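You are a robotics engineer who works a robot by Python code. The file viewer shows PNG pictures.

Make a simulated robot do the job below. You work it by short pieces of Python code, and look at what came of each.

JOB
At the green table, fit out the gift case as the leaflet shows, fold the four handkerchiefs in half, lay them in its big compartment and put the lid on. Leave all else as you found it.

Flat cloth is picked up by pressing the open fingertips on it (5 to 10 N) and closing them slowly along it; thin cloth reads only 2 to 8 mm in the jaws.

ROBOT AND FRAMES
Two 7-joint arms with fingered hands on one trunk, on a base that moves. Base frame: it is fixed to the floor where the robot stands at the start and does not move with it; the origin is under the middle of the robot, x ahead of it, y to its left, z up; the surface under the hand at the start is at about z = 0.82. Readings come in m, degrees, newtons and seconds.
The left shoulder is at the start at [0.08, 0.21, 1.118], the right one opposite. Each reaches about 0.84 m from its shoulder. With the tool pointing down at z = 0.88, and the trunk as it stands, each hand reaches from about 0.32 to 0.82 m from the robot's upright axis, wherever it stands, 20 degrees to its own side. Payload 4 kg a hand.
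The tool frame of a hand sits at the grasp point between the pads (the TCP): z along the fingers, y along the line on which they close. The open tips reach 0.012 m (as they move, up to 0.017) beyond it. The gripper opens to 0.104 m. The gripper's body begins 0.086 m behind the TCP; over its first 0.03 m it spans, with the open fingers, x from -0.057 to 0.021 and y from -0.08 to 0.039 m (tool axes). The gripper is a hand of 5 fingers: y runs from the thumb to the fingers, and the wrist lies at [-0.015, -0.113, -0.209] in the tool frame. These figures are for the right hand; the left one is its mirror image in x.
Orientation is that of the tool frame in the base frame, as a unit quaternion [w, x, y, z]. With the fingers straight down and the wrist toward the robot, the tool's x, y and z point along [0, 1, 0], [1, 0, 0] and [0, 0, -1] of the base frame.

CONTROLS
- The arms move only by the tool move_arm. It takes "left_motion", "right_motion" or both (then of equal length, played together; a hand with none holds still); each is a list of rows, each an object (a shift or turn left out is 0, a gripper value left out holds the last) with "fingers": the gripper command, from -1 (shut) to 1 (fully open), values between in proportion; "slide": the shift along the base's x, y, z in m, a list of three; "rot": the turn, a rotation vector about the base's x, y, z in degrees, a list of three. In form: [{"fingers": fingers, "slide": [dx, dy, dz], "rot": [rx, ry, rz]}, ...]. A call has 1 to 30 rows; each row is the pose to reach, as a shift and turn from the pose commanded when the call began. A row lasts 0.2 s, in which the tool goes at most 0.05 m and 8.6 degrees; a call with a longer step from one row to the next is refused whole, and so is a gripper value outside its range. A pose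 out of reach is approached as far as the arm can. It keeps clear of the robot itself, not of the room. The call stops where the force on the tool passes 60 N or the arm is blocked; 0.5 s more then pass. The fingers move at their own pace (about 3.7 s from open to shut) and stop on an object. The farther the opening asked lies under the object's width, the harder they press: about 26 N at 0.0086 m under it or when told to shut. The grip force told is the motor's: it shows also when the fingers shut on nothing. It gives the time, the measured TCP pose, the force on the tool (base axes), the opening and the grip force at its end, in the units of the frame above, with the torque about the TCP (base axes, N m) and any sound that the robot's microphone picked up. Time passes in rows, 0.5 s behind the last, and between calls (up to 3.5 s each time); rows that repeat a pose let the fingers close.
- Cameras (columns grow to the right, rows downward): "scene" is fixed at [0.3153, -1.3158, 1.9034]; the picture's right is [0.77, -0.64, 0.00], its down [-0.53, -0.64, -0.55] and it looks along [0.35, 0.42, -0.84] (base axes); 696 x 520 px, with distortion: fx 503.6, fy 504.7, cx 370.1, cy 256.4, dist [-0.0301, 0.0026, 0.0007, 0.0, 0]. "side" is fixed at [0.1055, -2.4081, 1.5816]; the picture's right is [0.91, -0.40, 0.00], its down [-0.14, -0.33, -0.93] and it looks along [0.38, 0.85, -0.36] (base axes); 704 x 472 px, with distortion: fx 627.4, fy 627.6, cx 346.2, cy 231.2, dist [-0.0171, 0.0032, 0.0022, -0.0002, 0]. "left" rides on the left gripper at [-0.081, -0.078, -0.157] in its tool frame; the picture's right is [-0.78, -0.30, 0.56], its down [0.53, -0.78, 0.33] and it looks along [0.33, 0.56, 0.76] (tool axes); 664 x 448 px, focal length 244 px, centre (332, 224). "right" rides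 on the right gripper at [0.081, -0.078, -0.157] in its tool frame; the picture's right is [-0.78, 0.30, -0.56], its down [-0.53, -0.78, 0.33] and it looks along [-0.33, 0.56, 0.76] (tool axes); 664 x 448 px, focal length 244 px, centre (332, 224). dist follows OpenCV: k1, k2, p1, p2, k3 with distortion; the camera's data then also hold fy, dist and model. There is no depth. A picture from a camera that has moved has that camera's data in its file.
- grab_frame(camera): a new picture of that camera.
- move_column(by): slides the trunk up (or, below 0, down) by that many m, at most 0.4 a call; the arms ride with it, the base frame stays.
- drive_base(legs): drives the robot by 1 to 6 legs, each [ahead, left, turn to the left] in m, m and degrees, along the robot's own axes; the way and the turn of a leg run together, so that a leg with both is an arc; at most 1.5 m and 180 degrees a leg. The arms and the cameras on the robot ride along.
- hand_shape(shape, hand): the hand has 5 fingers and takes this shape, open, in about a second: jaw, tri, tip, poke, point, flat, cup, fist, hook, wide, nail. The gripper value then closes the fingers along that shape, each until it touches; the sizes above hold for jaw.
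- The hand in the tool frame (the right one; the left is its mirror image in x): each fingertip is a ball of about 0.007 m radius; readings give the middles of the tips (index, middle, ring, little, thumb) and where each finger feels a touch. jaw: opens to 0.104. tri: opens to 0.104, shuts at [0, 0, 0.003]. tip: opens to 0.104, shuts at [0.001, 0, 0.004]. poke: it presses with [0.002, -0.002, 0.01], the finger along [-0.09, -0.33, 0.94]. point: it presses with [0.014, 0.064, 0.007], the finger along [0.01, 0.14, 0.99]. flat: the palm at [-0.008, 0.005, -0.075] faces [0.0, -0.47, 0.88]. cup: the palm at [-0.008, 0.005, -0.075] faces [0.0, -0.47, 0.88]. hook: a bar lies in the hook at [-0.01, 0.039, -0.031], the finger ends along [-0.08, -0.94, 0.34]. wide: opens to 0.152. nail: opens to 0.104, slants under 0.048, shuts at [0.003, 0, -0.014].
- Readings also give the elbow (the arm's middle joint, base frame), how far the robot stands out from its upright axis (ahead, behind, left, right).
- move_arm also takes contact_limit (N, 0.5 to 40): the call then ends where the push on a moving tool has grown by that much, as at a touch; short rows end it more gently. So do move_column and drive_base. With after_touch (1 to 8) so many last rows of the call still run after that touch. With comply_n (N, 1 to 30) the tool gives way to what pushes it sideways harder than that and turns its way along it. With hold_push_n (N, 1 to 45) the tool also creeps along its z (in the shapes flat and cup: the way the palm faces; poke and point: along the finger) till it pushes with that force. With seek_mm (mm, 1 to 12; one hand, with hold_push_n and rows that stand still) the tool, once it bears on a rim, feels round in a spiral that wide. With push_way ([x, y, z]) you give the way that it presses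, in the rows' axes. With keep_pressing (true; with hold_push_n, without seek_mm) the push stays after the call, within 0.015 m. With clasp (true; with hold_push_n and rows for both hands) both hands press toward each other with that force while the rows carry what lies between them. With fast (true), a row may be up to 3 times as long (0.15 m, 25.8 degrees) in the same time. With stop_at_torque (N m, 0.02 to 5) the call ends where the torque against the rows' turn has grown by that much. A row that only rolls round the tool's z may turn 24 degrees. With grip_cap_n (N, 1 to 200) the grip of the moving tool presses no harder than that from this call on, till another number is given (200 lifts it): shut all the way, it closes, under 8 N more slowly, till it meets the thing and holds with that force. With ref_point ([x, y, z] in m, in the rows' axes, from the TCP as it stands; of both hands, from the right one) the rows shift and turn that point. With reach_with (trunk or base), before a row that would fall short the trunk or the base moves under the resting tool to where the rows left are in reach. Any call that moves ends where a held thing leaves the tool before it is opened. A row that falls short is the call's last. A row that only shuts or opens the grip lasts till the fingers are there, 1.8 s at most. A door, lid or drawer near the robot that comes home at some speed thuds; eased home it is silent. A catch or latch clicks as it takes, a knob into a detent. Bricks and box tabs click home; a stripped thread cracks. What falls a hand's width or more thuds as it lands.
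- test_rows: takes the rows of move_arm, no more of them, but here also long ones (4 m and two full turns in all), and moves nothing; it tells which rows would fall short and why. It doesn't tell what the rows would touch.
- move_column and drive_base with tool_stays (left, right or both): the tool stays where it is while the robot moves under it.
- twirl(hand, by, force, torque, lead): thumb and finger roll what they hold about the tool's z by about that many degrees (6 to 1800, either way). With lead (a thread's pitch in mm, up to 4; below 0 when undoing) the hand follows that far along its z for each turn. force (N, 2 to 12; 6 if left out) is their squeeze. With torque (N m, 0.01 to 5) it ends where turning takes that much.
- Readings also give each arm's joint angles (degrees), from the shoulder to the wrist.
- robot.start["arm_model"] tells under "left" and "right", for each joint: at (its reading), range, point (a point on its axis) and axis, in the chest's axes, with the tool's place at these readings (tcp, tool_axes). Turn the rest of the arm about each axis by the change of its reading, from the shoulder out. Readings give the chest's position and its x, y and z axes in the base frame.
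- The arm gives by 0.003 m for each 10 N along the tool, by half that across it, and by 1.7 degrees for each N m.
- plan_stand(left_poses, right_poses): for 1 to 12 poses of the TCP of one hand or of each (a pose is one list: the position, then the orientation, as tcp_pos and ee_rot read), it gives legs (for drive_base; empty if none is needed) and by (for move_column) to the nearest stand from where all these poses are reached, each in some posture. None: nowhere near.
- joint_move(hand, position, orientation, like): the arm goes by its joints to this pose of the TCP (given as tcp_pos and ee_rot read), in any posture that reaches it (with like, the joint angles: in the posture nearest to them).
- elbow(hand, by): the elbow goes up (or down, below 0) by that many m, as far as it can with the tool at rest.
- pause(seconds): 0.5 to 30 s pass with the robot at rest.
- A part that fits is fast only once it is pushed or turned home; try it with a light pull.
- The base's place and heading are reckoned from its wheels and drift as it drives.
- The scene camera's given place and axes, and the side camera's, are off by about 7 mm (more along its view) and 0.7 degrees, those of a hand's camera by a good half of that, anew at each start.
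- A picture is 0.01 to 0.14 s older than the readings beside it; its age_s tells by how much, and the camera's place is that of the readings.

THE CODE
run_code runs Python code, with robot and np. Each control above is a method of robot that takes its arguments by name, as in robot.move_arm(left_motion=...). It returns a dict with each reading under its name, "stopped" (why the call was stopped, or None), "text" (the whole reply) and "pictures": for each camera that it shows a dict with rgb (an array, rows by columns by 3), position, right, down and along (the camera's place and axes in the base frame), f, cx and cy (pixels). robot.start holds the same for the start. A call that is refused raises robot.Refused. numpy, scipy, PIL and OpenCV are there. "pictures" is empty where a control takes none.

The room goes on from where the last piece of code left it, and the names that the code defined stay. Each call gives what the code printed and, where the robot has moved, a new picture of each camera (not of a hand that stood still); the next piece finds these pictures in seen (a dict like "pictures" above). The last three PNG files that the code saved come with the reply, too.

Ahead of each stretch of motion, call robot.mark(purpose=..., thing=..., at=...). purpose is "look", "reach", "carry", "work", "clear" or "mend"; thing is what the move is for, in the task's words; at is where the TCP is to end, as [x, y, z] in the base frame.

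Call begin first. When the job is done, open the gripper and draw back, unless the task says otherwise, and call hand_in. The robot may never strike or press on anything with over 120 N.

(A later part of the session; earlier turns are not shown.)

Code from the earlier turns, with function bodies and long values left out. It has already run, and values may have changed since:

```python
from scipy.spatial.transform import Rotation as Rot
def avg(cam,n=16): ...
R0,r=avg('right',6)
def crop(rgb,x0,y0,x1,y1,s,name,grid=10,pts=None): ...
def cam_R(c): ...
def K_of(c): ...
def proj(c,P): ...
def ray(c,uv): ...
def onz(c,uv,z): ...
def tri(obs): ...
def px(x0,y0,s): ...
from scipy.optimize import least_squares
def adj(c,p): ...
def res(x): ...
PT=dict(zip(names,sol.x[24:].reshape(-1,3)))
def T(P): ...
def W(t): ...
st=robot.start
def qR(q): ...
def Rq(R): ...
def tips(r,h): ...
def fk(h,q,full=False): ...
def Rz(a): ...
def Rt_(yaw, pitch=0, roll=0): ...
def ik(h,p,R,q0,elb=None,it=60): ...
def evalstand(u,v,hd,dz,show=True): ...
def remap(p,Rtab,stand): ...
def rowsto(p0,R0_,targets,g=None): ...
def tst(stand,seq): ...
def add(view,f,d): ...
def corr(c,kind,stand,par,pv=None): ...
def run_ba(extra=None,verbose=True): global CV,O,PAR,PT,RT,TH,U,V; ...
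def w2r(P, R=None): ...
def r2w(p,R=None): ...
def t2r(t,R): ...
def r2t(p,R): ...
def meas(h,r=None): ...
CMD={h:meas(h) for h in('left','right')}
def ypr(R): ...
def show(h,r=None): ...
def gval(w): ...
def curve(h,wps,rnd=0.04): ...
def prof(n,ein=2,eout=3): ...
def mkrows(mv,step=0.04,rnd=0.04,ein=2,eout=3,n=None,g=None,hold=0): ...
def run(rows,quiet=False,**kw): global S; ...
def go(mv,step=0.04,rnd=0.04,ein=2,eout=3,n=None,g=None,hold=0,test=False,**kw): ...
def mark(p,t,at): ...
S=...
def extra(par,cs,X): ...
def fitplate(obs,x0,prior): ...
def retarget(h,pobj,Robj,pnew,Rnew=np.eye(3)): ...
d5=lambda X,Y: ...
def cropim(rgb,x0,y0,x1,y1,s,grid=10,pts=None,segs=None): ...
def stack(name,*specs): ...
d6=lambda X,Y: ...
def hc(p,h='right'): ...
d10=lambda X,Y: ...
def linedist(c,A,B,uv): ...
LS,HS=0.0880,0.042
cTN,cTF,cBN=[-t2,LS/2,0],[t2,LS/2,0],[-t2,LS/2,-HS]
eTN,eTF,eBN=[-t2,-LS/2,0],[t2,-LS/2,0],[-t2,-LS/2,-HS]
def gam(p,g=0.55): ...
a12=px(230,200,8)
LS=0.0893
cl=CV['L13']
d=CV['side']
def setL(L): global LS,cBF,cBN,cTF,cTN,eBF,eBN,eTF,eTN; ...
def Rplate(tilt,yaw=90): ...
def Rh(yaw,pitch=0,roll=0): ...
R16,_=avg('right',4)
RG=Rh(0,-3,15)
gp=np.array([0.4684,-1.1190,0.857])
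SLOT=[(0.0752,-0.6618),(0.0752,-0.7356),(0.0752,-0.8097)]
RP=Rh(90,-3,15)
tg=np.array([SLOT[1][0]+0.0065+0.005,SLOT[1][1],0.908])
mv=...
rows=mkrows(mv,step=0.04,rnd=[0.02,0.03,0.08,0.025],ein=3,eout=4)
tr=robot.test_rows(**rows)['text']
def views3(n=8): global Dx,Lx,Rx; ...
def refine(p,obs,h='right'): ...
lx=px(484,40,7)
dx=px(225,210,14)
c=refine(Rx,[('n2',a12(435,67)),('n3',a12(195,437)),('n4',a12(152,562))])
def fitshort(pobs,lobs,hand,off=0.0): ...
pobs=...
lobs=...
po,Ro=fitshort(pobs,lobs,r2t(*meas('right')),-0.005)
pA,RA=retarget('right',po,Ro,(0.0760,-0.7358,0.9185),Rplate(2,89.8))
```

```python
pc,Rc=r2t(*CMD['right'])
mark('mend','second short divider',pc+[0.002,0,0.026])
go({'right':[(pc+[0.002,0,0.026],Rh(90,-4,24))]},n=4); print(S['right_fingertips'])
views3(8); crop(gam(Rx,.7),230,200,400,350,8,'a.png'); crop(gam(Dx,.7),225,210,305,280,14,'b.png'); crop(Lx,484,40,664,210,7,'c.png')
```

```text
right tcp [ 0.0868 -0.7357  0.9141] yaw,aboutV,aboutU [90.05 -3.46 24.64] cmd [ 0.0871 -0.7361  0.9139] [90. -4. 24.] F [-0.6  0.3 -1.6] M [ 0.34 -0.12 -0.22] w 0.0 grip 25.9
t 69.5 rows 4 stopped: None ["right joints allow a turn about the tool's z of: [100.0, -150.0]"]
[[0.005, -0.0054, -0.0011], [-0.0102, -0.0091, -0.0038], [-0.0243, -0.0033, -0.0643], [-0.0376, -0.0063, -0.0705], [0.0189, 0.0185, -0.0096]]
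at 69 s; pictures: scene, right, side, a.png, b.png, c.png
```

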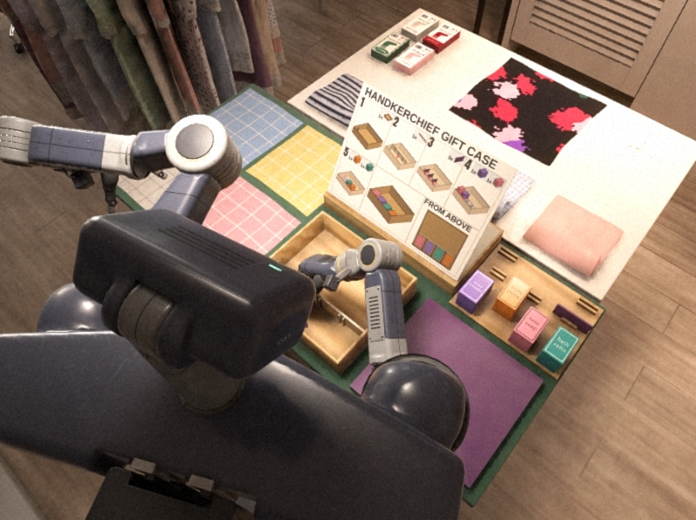

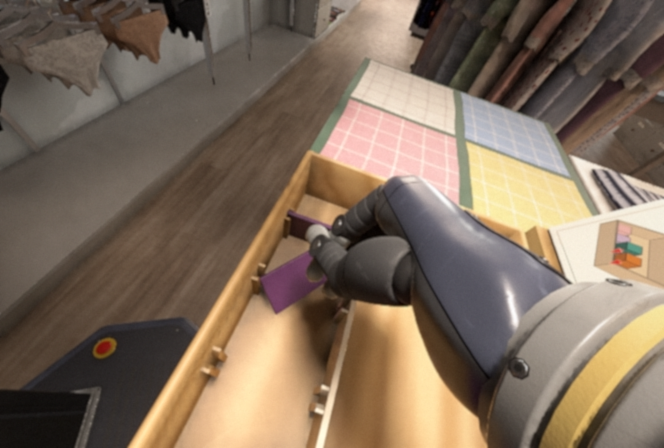

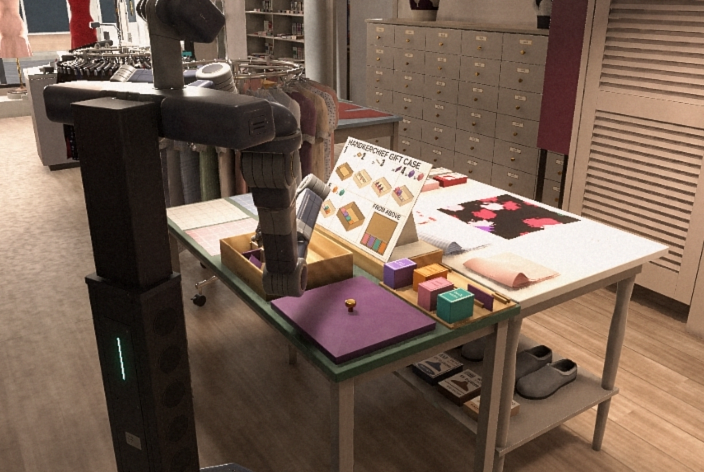

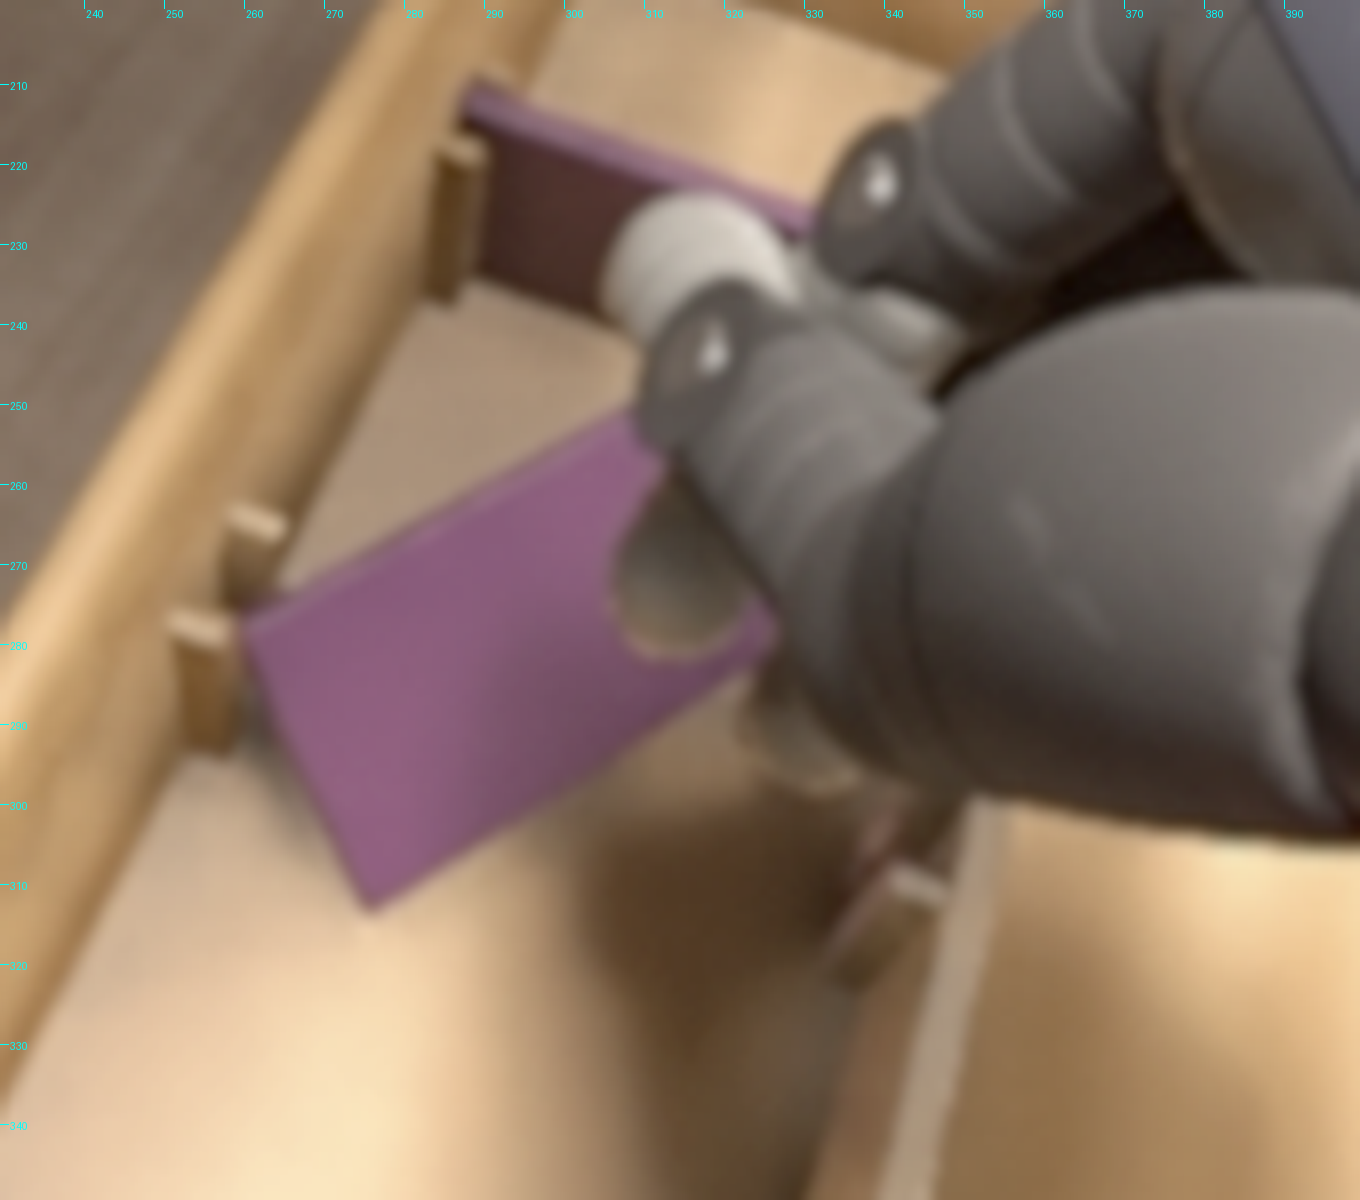

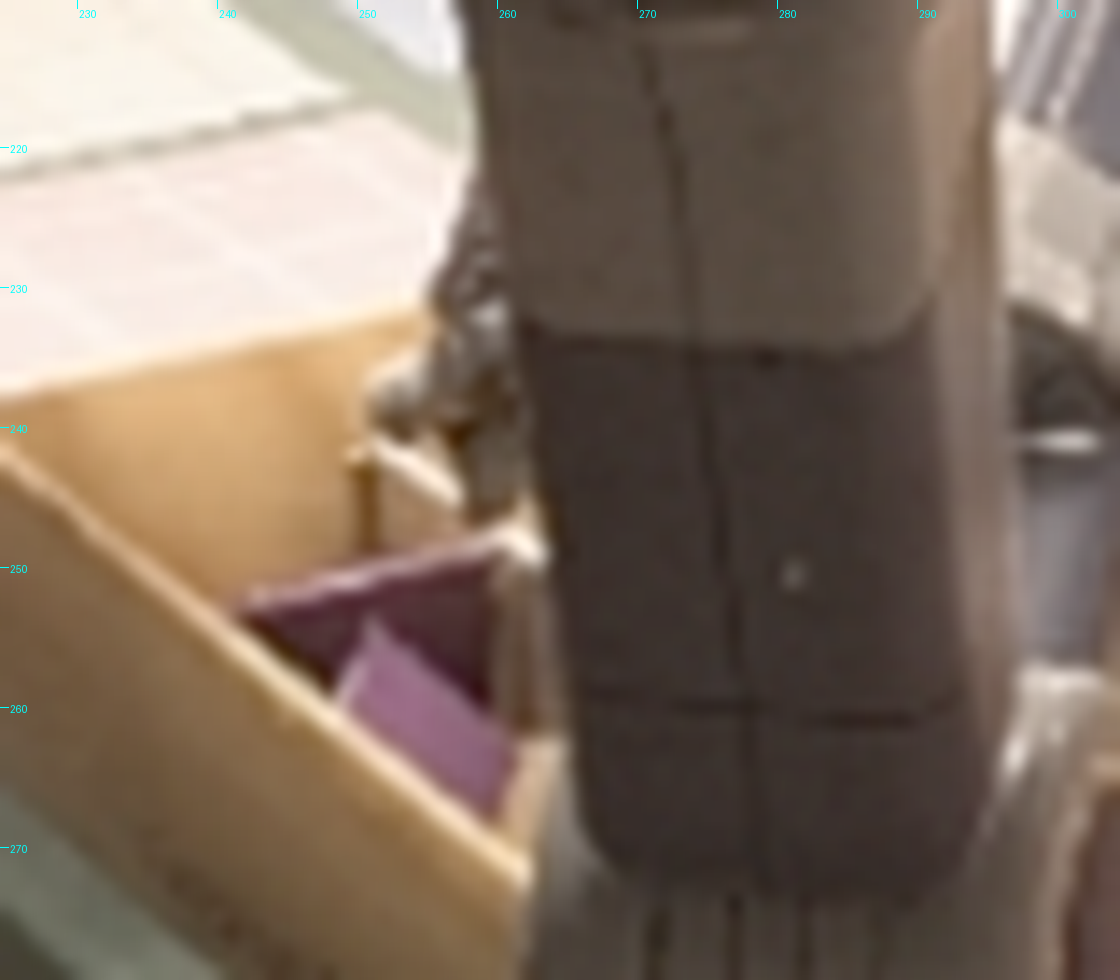

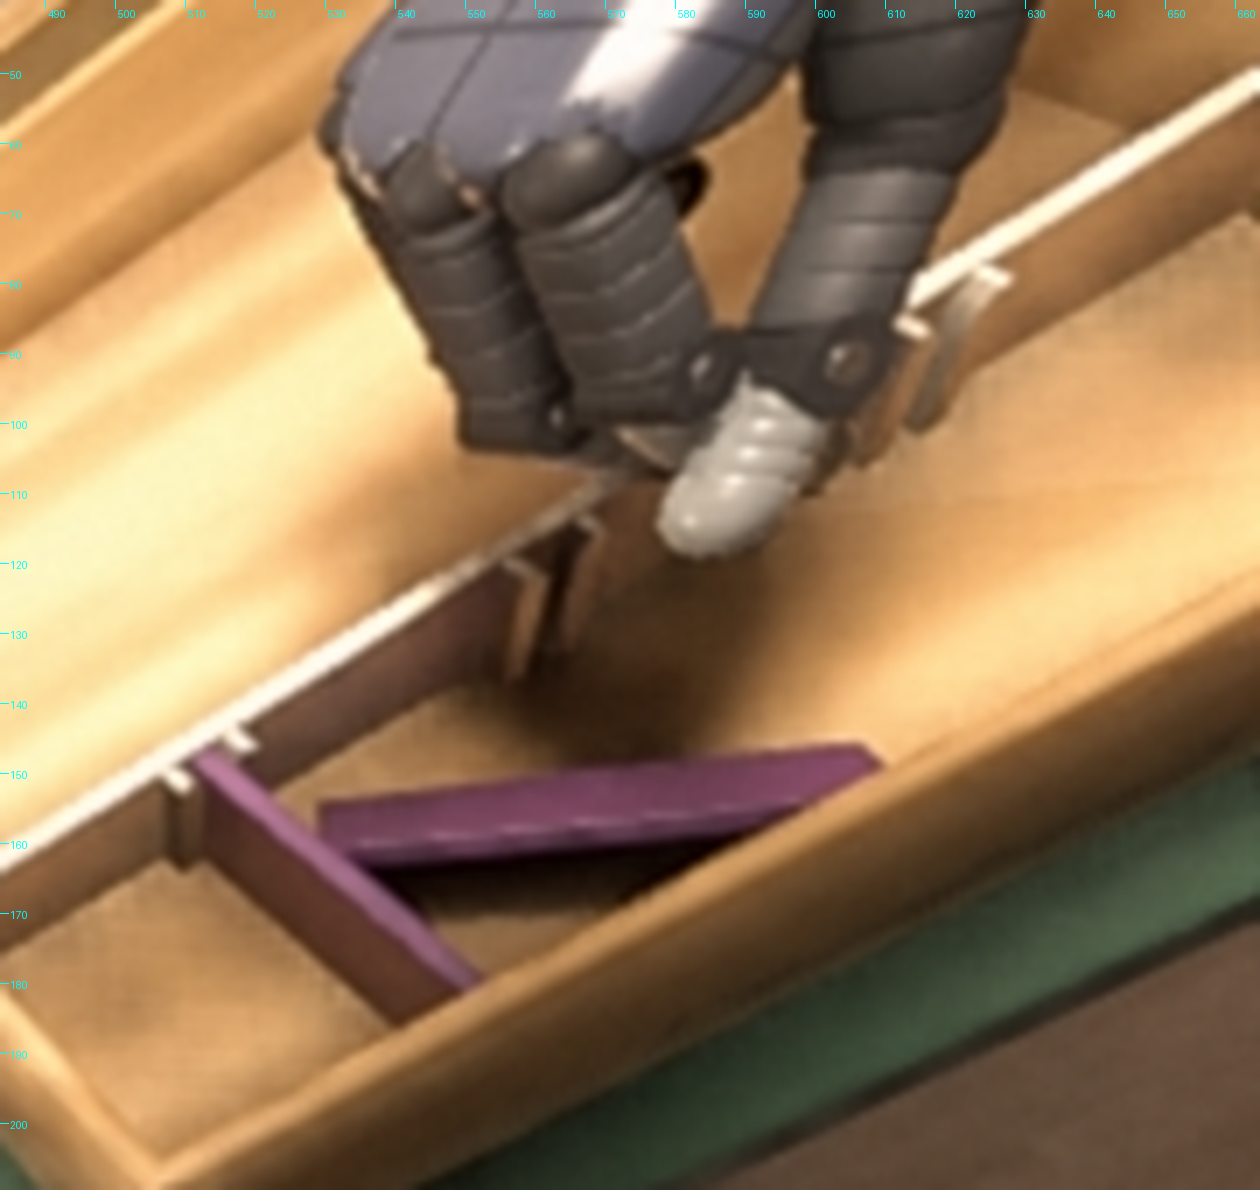

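```python
R20,D20,L20=Rx,Dx,Lx
c=refine(R20,[('n2',a12(460,150)),('n3',a12(257,522)),('n4',a12(198,628)),('lr4',a12(917,888))])
def fitfree(pobs,lobs,x0):
    def P(x,m): return W(x[:3]+Rot.from_euler('ZYX',x[3:6],degrees=True).apply(m))
    def res(x): return np.concatenate([(proj(c,P(x,m))[0]-uv)/s for c,m,uv,s in pobs]+[[linedist(c,P(x,m1),P(x,m2),uv)/s] for c,m1,m2,uv,s in lobs])
    so=least_squares(res,x0,x_scale='jac'); x=so.x; cov=np.linalg.inv(so.jac.T@so.jac)
    print('fit',x,'\n sd',np.sqrt(np.diag(cov)),'\n res',so.fun.round(1)); Rp=Rot.from_euler('ZYX',x[3:6],degrees=True)
    for n,m in dict(cTN=cTN,cTF=cTF,cBN=cBN,cBF=cBF,eTN=eTN,eTF=eTF,eBN=eBN,eBF=eBF).items(): print(n,x[:3]+Rp.apply(m))
    return x[:3],Rp.as_matrix()
pobs=[(c,cTN,a12(243,632),.5),(c,cBN,a12(372,915),.5),(cl,eBN,lx(318,803),.7),(cl,cBN,lx(862,742),.7),(d,eTN,dx(372,620),.7),(d,eBN,dx(520,748),.8)]
lobs=[(c,cTN,eTN,a12(625,425),.5),(c,cBN,eBN,a12(755,668),.4),(cl,cTN,eTN,lx(360,850),.7),(cl,cTN,eTN,lx(780,808),.7),(cl,cTF,eTF,lx(385,868),.7),(cl,cTF,eTF,lx(755,832),.7)]
po,Ro=fitfree(pobs,lobs,np.array([0.05,-0.7,0.86,150,45,0])); print(Ro)
```

```text
refine [-0.0001 -0.0002  0.0008] [0.0509 0.0418 0.0272] [-0.4 -1.7 -0.4 -0.7 -0.4 -0.1  0.3 -0.2] [-0.1 -1.  -0.1 -0.1 -0.1  0.5  0.4  0.3]
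fit [  0.0594  -0.7009   0.8583 144.3672  46.1621   0.0861] 
 sd [0.0003 0.0003 0.0006 0.9087 0.909  0.979 ] 
 res [-0.  -0.6 -0.4  1.4 -0.   0.1 -1.3  0.4  0.4  1.1  0.6  1.1  1.5 -0.1 -0.8 -0.6 -0.4 -0.1]
cTN [ 0.0348 -0.7381  0.8602]
cTF [ 0.032  -0.7361  0.8566]
cBN [ 0.0594 -0.7558  0.8311]
cBF [ 0.0565 -0.7538  0.8275]
eTN [ 0.0869 -0.6656  0.8601]
eTF [ 0.0841 -0.6636  0.8565]
eBN [ 0.1115 -0.6833  0.831 ]
eBF [ 0.1086 -0.6813  0.8274]
[[-0.5629 -0.5835 -0.5854]
 [ 0.4035 -0.8121  0.4214]
 [-0.7213  0.001   0.6926]]
at 69 s; pictures: none, as the robot has not moved
```

```python
# thumb joint in the tool frame, from the pair of pictures at an opening of 0.0165
cR=hc(R16); cL=adj(cl,np.zeros(6)); 
Rtool=np.array([[ -0.78,0.30,-0.56],[-0.53,-0.78,0.33],[-0.33,0.56,0.76]])
Rcam0=cam_R(R0)@qR(st['right_ee_rot']); pcam0=qR(st['right_ee_rot']).T@(R0['position']-st['right_tcp_pos'])
def toolof(p):
    Rr=cam_R(p).T@Rcam0; return r2w(p['position']-Rr@pcam0,Rr)
pw,Rw=toolof(R16)
l16=px(440,110,7); r16=lambda X,Y:px(230,220,7)(X,Y-770)
P_,e=tri([(cR,r16(572,1315)),(cL,l16(785,265))]); print('IP screw',Rw.T@(P_-pw),e)
def on_tool_x(c,uv,x):
    dd=Rw.T@ray(c,uv); o=Rw.T@(c['position']-pw); return o+dd*(x-o[0])/dd[0]
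for n,p in {'tip':(727,365),'IP':(750,262),'MCP':(765,125),'upper':(745,30)}.items(): print(n,on_tool_x(cL,l16(*p),0.0), 'mm/px',1000*np.dot(pw-cL['position'],cL['along'])/244/7)
for n,p in {'idxPIP':(485,365),'idxDIP':(575,445),'idxMCP':(450,190)}.items(): print(n,on_tool_x(cL,l16(*p),0.011))
for yaw in (-36,-50,-60):
    go({'right':[((0.10,-0.72,0.96),Rh(30,0,5)),((0.075,-0.70,0.93),Rh(yaw)),((0.07,-0.70,0.853),Rh(yaw))]},test=True)
```

```text
IP screw [ 0.0089 -0.0289 -0.017 ] [array([ 0.5, -0.2]), array([0.3, 0. ])]
tip [ 0.     -0.0182  0.004 ] mm/px 0.22380736437423904
IP [-0.     -0.0276 -0.0165] mm/px 0.22380736437423904
MCP [ 0.     -0.0368 -0.0438] mm/px 0.22380736437423904
upper [ 0.     -0.0379 -0.0652] mm/px 0.22380736437423904
idxPIP [ 0.011  0.029 -0.033]
idxDIP [ 0.011   0.0185 -0.0039]
idxMCP [ 0.011   0.0239 -0.0736]
23 ['every row is in reach', 'right fingertips at the last pose, as now bent (base frame): [[0.513, -0.782, 0.854], [0.502, -0.794, 0.856], [0.5, -0.81, 0.917], [0.493, -0.82, 0.923], [0.54, -0.78, 0.862]]']
25 ['every row is in reach', 'right fingertips at the last pose, as now bent (base frame): [[0.515, -0.781, 0.854], [0.501, -0.79, 0.856], [0.496, -0.806, 0.917], [0.486, -0.814, 0.923], [0.541, -0.787, 0.862]]']
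27 ['every row is in reach', 'right fingertips at the last pose, as now bent (base frame): [[0.517, -0.781, 0.854], [0.501, -0.788, 0.856], [0.493, -0.802, 0.917], [0.482, -0.808, 0.923], [0.541, -0.791, 0.862]]']
at 69 s; pictures: scene, side
```

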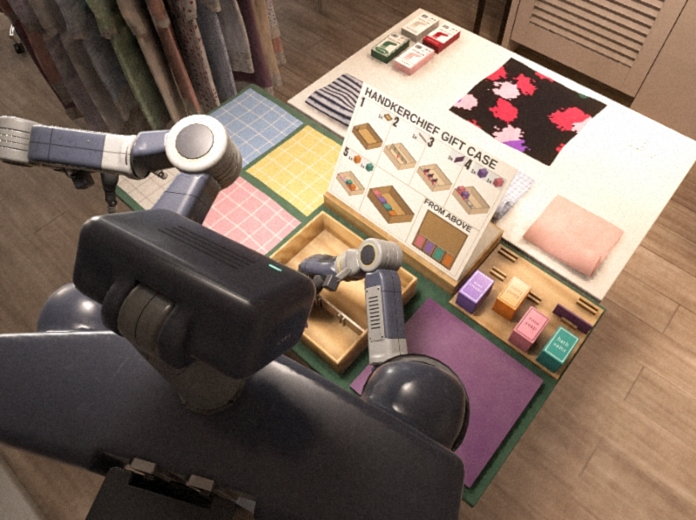

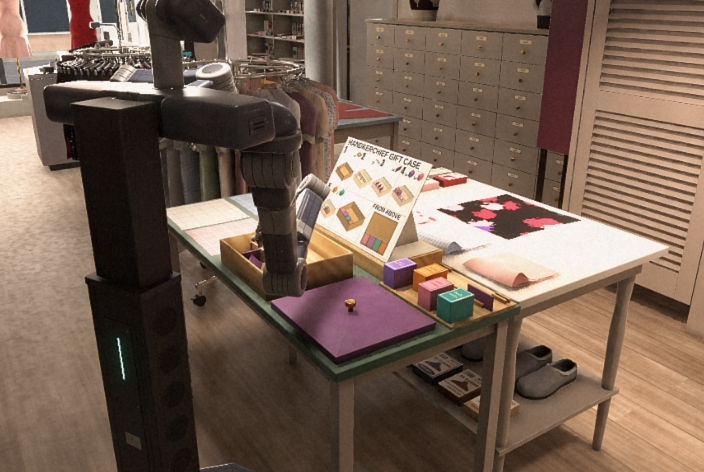

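```python
RE=Rot.from_euler('y',5,degrees=True).as_matrix()@Rh(-44)
tip_t=np.array([0.0548,-0.6852,0.8495]); ge=tip_t-RE@np.array([0,-0.0235,0.0035]); print(ge)
pc,Rc=r2t(*CMD['right'])
mv={'right':[((0.085,-0.725,0.945),Rh(55,0,12)),((0.075,-0.705,0.94),Rh(-25)),(ge+[0.002,0,0.04],RE)]}
rows=mkrows(mv,step=0.046,rnd=0.05,ein=1,eout=2,g=gval(0.03)); tr=robot.test_rows(**rows)['text']; print(len(rows['right_motion']),tr)
if tr.startswith('every row'):
    mark('mend','second short divider',ge); run(rows); print(S['right_fingertips'],S['right_joint angles'],S['right_elbow'])
    views3(6); print([T(r2w(t)) for t in tips(S,'right')])
    crop(gam(Rx,.7),160,140,420,380,5,'a.png'); crop(Lx,440,40,664,240,6,'c.png')
```

```text
[ 0.0719 -0.7015  0.8515]
19 every row is in reach
right fingertips at the last pose, as now bent (base frame): [[0.519, -0.782, 0.892], [0.506, -0.792, 0.896], [0.507, -0.808, 0.957], [0.499, -0.817, 0.964], [0.546, -0.785, 0.898]]
right tcp [ 0.0728 -0.7018  0.8916] yaw,aboutV,aboutU [-44.32   3.59  -3.17] cmd [ 0.0739 -0.7015  0.8915] [-44.11   3.59  -3.48] F [-1.   1.   6.4] M [0.39 0.31 0.  ] w 0.0313 grip 0.0
t 73.8 rows 19 stopped: None ["right joints allow a turn about the tool's z of: [70.0, -300.0]"]
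[[0.0098, 0.0222, 0.0043], [-0.0085, 0.0222, 0.004], [-0.0246, -0.0073, -0.0555], [-0.0362, -0.0091, -0.0615], [-0.0003, -0.0232, 0.0033]] [-72.2, 47.1, 32.7, 57.9, -55.1, -114.0, 105.1] [0.378, -1.026, 1.043]
[array([ 0.0951, -0.7102,  0.8854]), array([ 0.0824, -0.7234,  0.8867]), array([ 0.0551, -0.7146,  0.9487]), array([ 0.0463, -0.7217,  0.9555]), array([ 0.0558, -0.6858,  0.8898])]
at 74 s; pictures: scene, right, side, a.png, c.png
```

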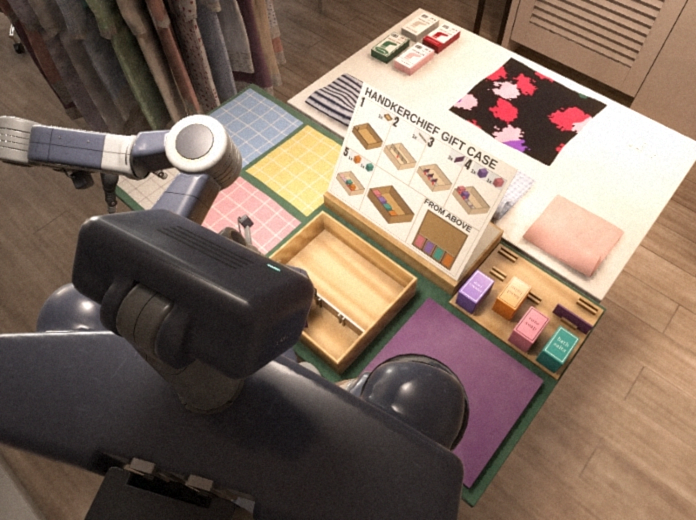

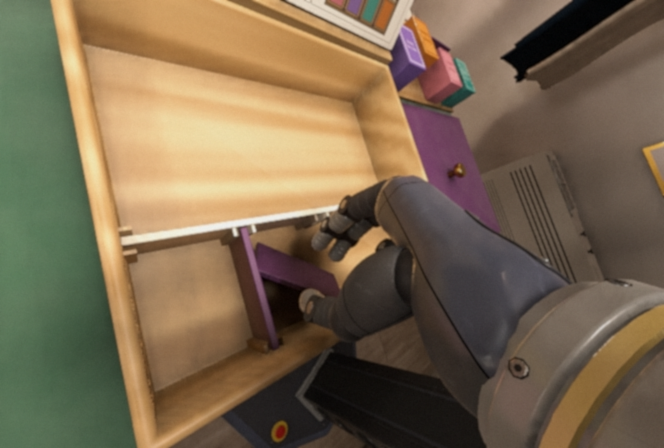

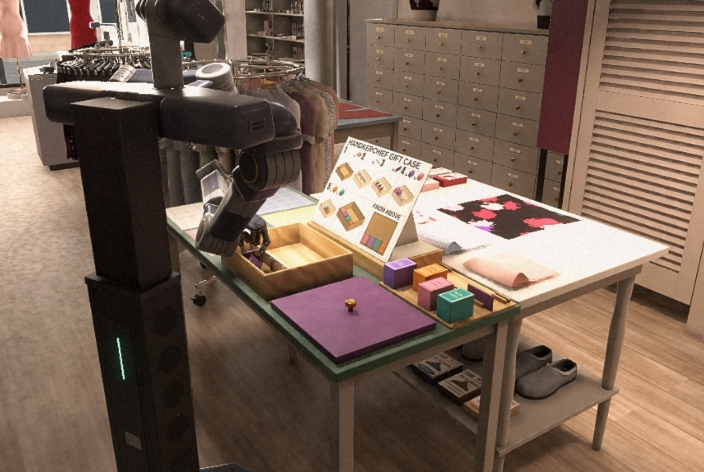

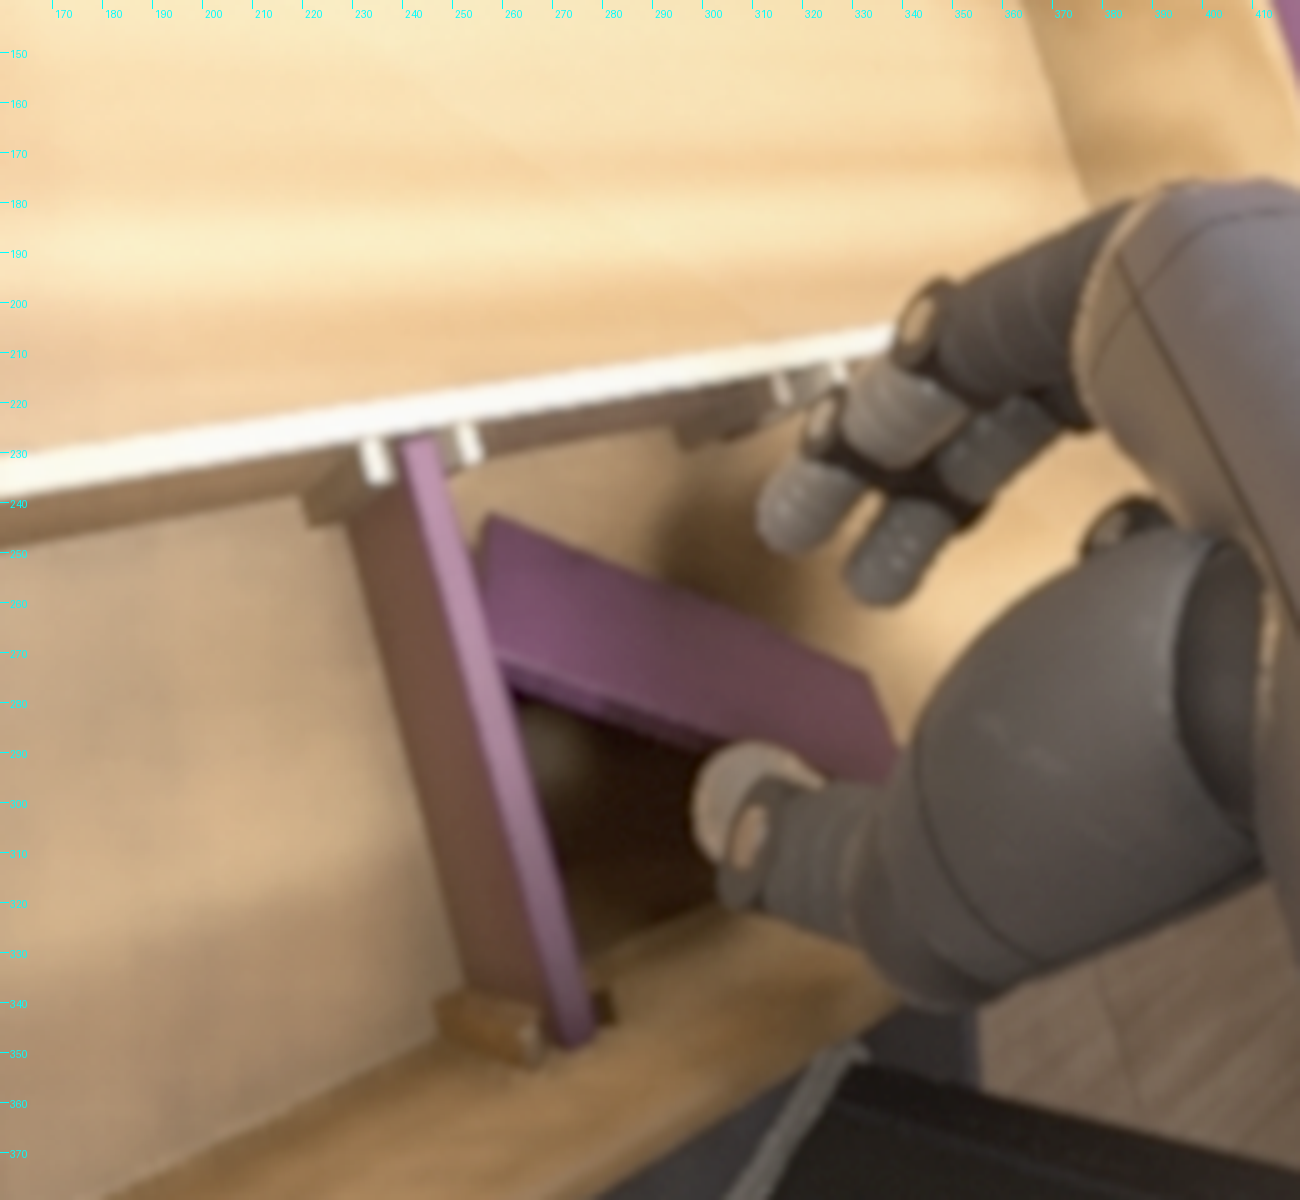

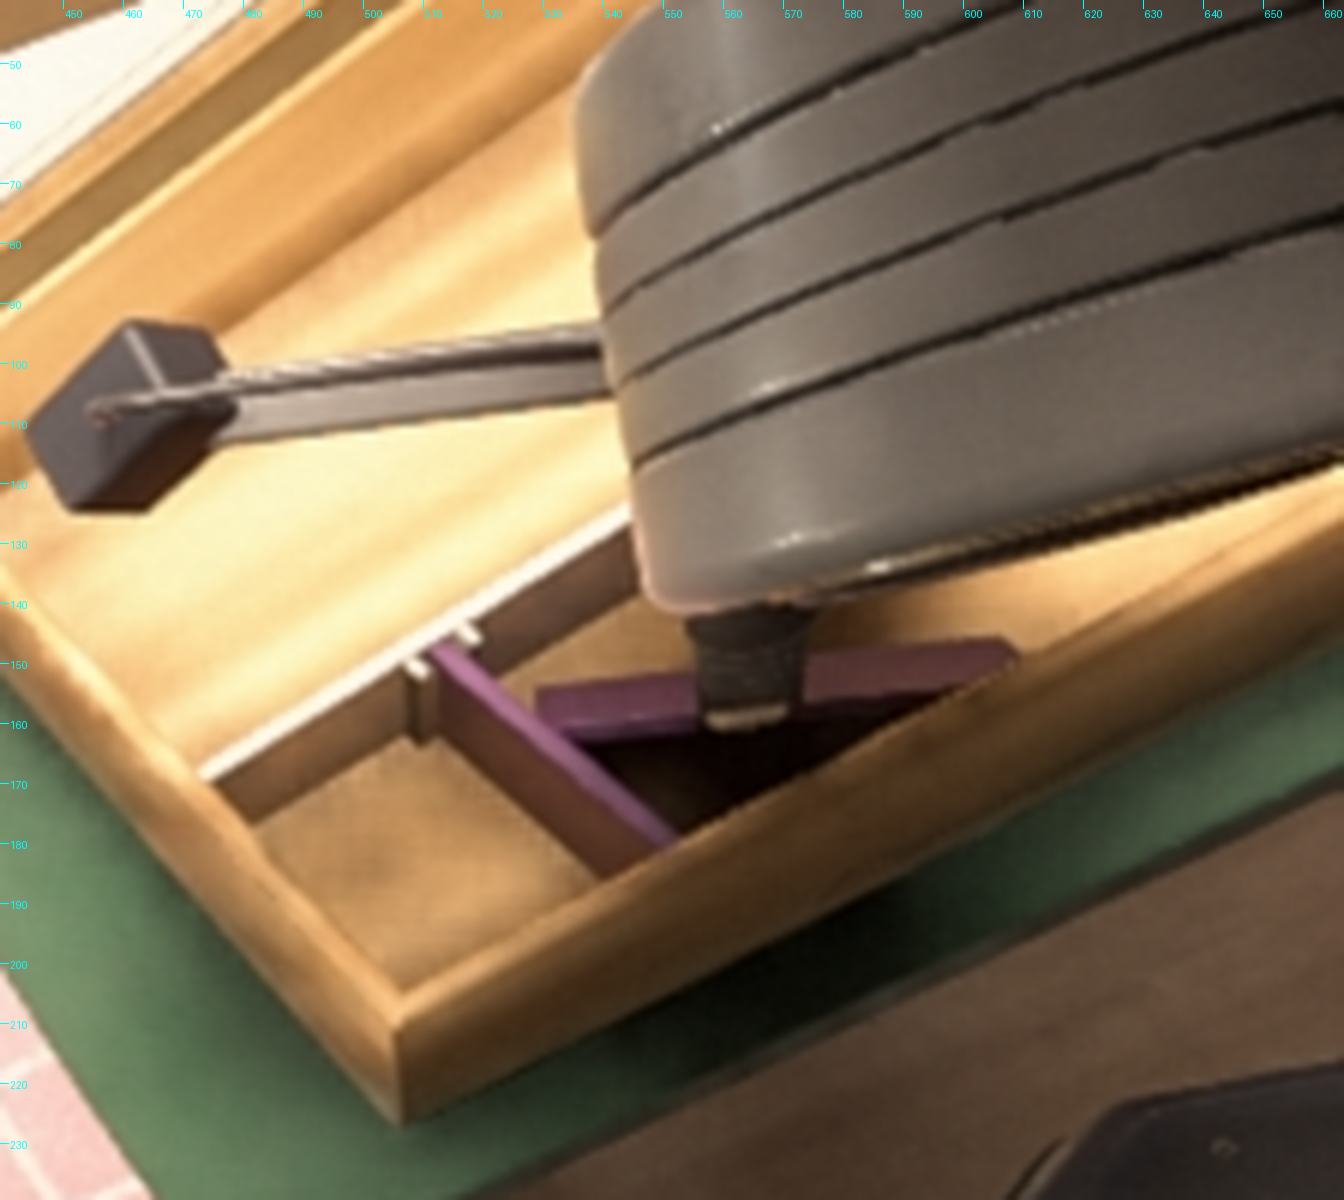

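```python
R21=Rx; a21=px(160,140,5); c=hc(R21)
for n,p in {'d1 far':(420,438),'d1 near':(578,1047),'rib':(375,462),'rib2':(468,442),'long near edge':(420,433),'long far':(420,408),'lr3':(782,387),'lr4':(838,372)}.items(): print(n,T(onz(c,a21(*p),0.869)))
print(T(onz(c,a21(492,513),0.831)),T(onz(c,a21(865,672),0.831)),T(onz(c,a21(600,718),0.8566)))
nv=np.array([0.812,-0.583,0])
mark('mend','second short divider',ge+nv*0.019)
go({'right':[(ge,RE)]},step=0.012,eout=2)
if not S['stopped'] and 'right_touch' not in S:
    rows=mkrows({'right':[(ge+nv*0.008+[0,0,0.002],RE),(ge+nv*0.019+[0,0,0.0035],Rh(-40))]},n=7,ein=0,eout=0)
    for rw,w in zip(rows['right_motion'],np.linspace(0.027,0.012,7)): rw['fingers']=gval(w)
    run(rows)
views3(4); crop(gam(Rx,.7),160,140,420,380,5,'a.png'); crop(Lx,440,40,664,240,6,'c.png')
```

```text
d1 far [ 0.1193 -0.6601  0.869 ]
d1 near [ 0.0292 -0.6601  0.869 ]
rib [ 0.1169 -0.6529  0.869 ]
rib2 [ 0.1175 -0.667   0.869 ]
long near edge [ 0.1201 -0.6603  0.869 ]
long far [ 0.1238 -0.6612  0.869 ]
lr3 [ 0.1175 -0.7268  0.869 ]
lr4 [ 0.1185 -0.7405  0.869 ]
[ 0.1108 -0.6833  0.831 ] [ 0.0597 -0.7548  0.831 ] [ 0.0708 -0.6817  0.8566]
right tcp [ 0.0712 -0.7012  0.8508] yaw,aboutV,aboutU [-44.16   3.6   -3.17] cmd [ 0.0719 -0.7015  0.8515] [-44.11   3.59  -3.48] F [-0.3  0.8  5.2] M [0.34 0.25 0.02] w 0.0313 grip 0.0
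t 75.2 rows 6 stopped: None ["right joints allow a turn about the tool's z of: [60.0, -290.0]"]
right tcp [ 0.0863 -0.712   0.8554] yaw,aboutV,aboutU [-40.32   0.13   0.47] cmd [ 0.0874 -0.7126  0.855 ] [-40.   0.   0.] F [-0.5  2.6  4.9] M [ 0.06  0.12 -0.14] w 0.0103 grip 6.6
t 77.2 rows 7 stopped: None ['right_touch: [[0.0096, 0.0053, 0.0018], [-0.0075, 0.0036, 0.0024], -, -, [0.0008, 0.0001, 0.0011]]', "right joints allow a turn about the tool's z of: [70.0, -300.0]"]
at 77 s; pictures: scene, right, side, a.png, c.png
```

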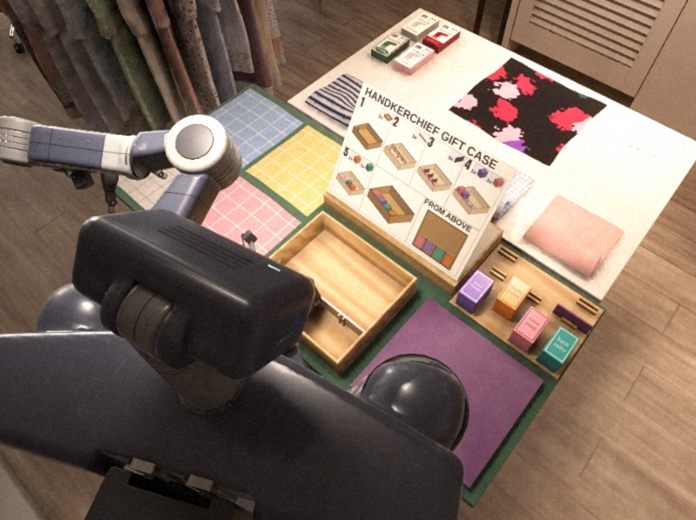

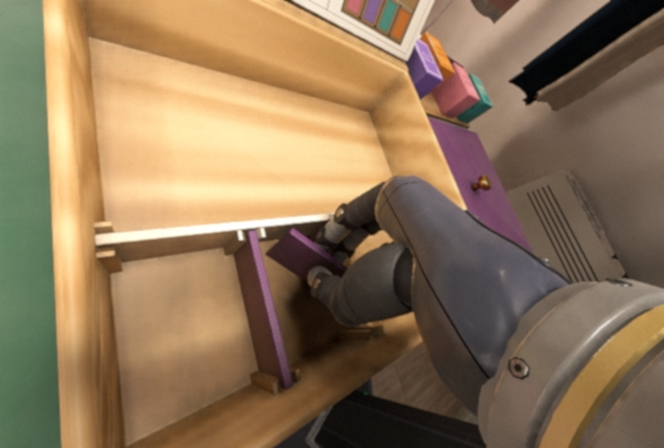

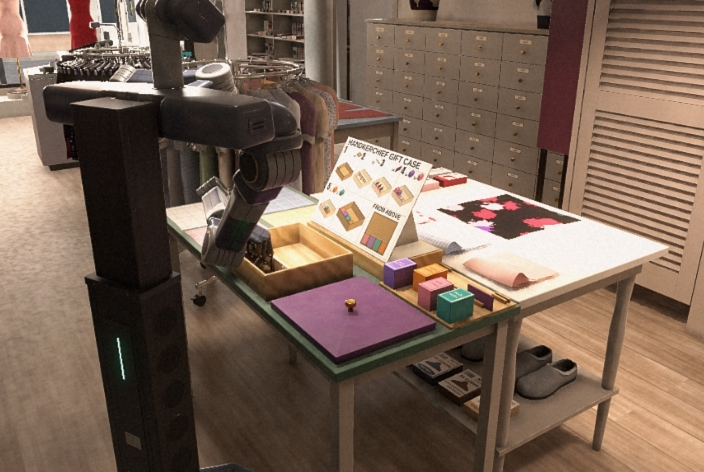

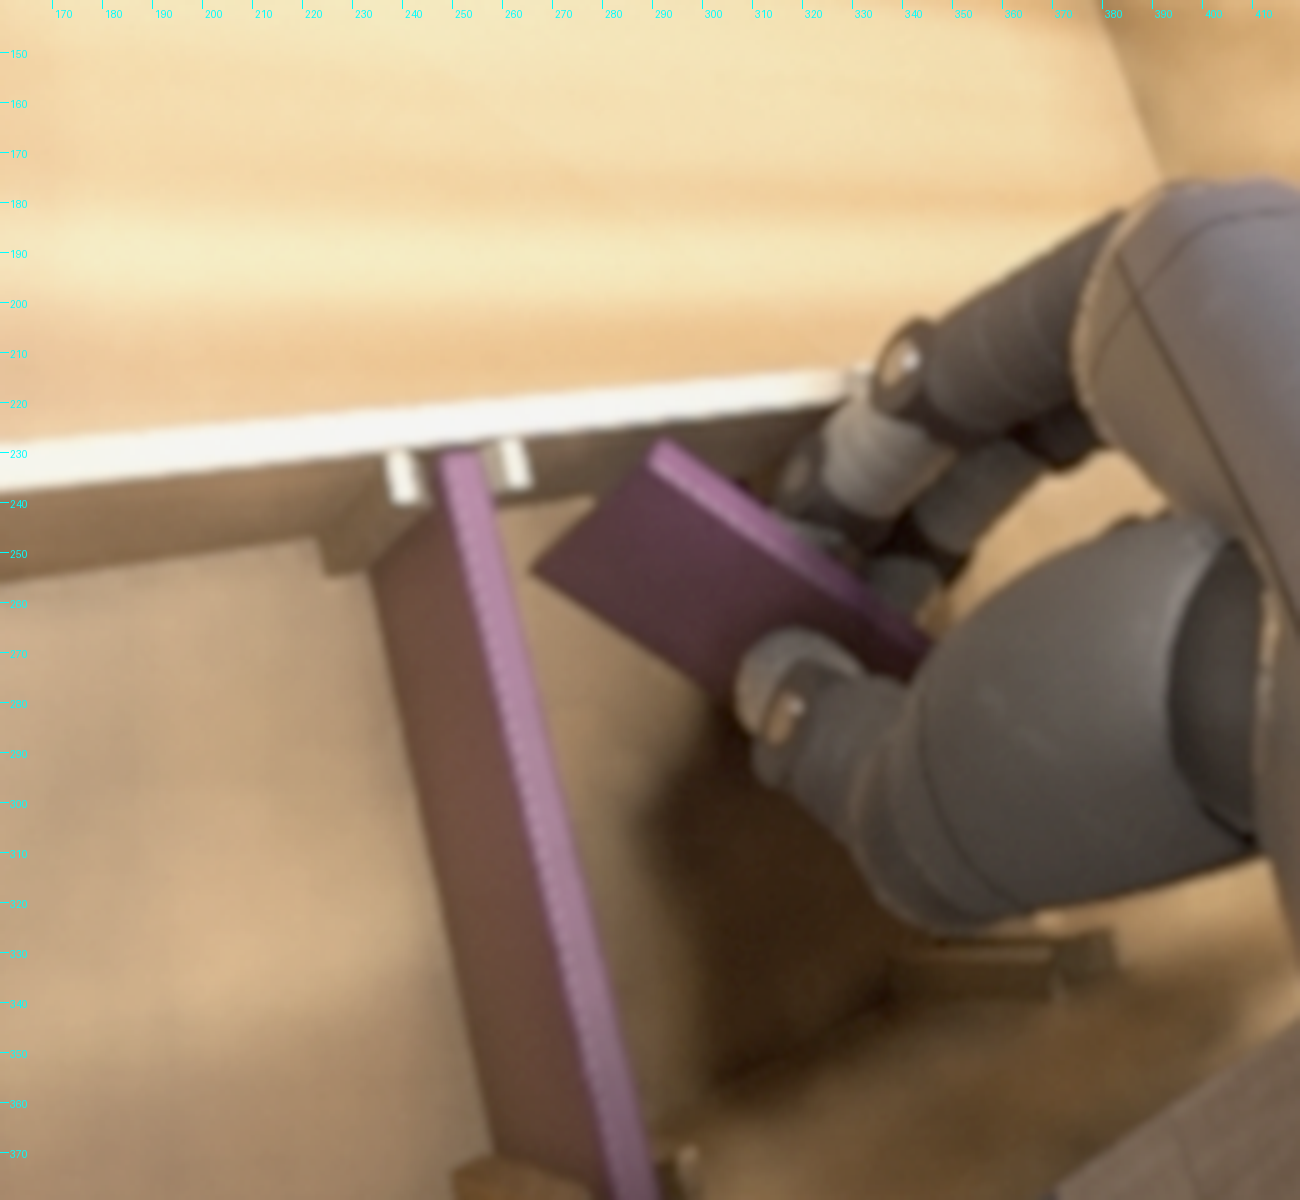

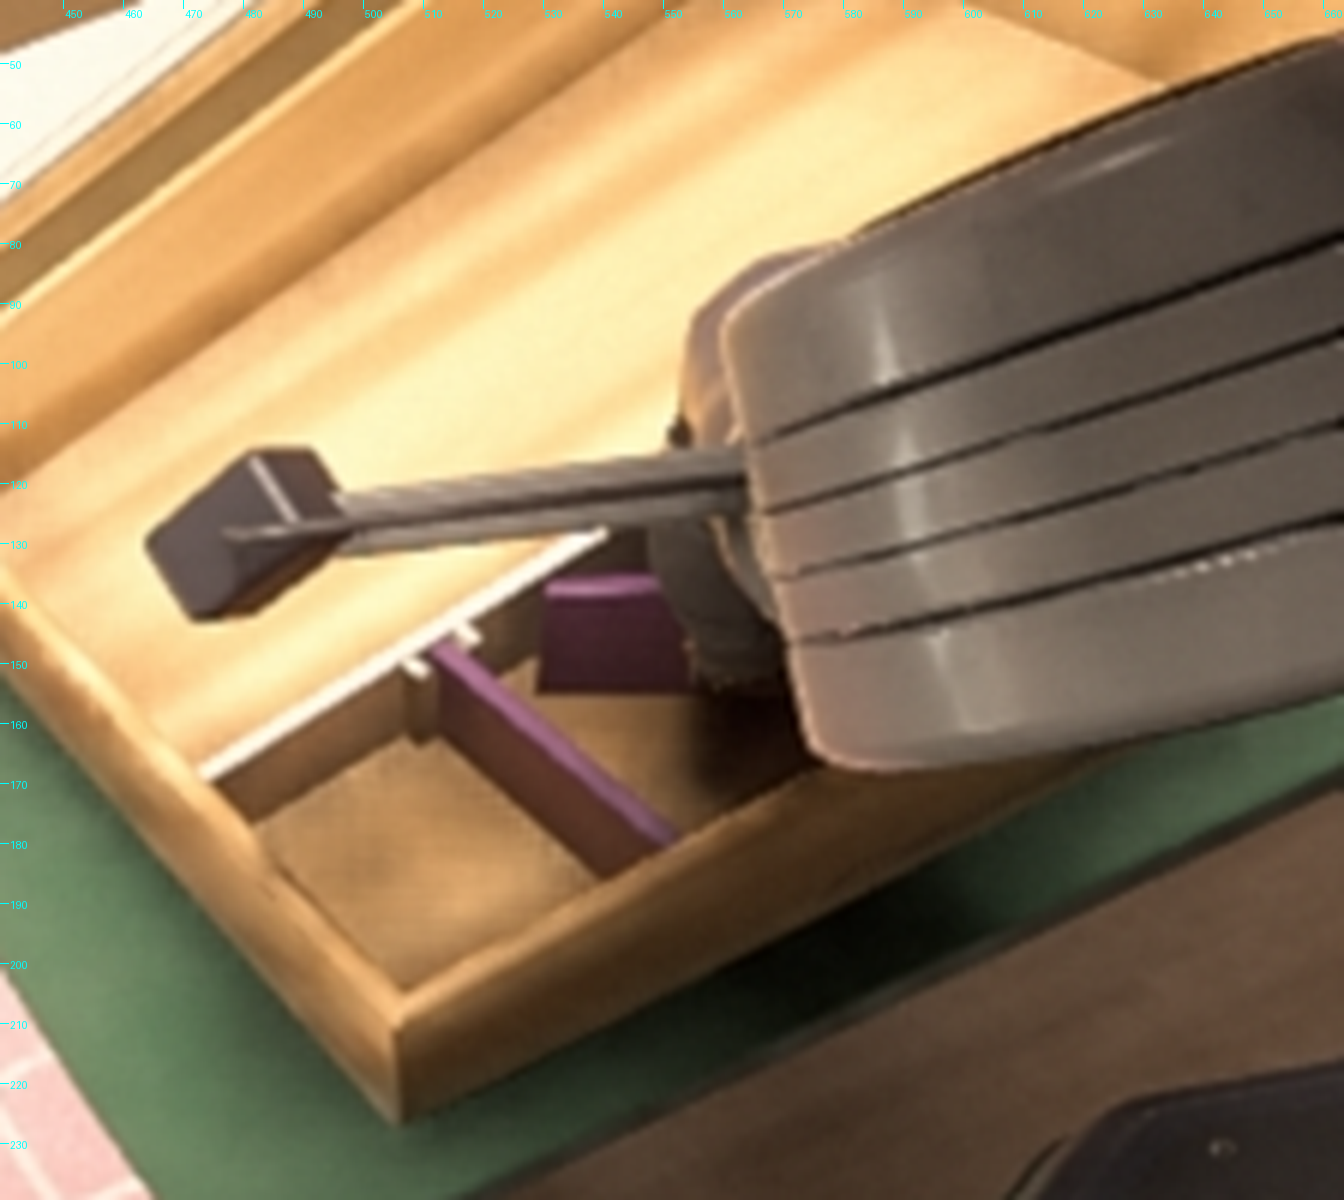

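```python
run({'right_motion':[{'fingers':-1.0}]},grip_cap_n=12); print(S['right_fingertips'])
pc,Rc=r2t(*CMD['right'])
mv={'right':[(pc+[0,0,0.05],Rc),((0.092,-0.7356,0.91),Rh(-90,-2,0))]}
rows=mkrows(mv,step=0.035,rnd=0.015); print(len(rows['right_motion']),robot.test_rows(**rows)['text'])
mv={'right':[(pc+[0,0,0.05],Rc),((0.092,-0.7356,0.91),Rh(-90,-2,0)),((0.085,-0.7356,0.895),Rh(-90,-2,-8)),((0.085,-0.7356,0.855),Rh(-90,-2,0))]}
rows=mkrows(mv,step=0.035,rnd=0.015); print(len(rows['right_motion']),robot.test_rows(**rows)['text'])
```

```text
right tcp [ 0.0865 -0.7121  0.8554] yaw,aboutV,aboutU [-40.32   0.03   0.41] cmd [ 0.0874 -0.7126  0.855 ] [-40.   0.   0.] F [-0.1  0.7  5.3] M [ 0.3   0.24 -0.03] w 0.0092 grip 12.3
t 77.9 rows 1 stopped: None ['right_touch: [[0.0091, 0.0046, 0.0026], [-0.0085, 0.0035, 0.0015], -, -, [-0.0006, -0.0001, 0.0007]]', "right joints allow a turn about the tool's z of: [70.0, -300.0]"]
[[0.0076, 0.0102, 0.0025], [-0.0094, 0.0082, 0.0025], [-0.0243, -0.005, -0.0643], [-0.0366, -0.0058, -0.0708], [0.0004, -0.0066, 0.0009]]
13 every row is in reach
right fingertips at the last pose, as now bent (base frame): [[0.552, -0.829, 0.907], [0.535, -0.831, 0.907], [0.516, -0.818, 0.974], [0.504, -0.818, 0.979], [0.543, -0.815, 0.908]]
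15 every row is in reach
right fingertips at the last pose, as now bent (base frame): [[0.545, -0.831, 0.852], [0.528, -0.832, 0.852], [0.509, -0.819, 0.919], [0.497, -0.82, 0.924], [0.536, -0.816, 0.853]]
at 78 s; pictures: scene, side
```

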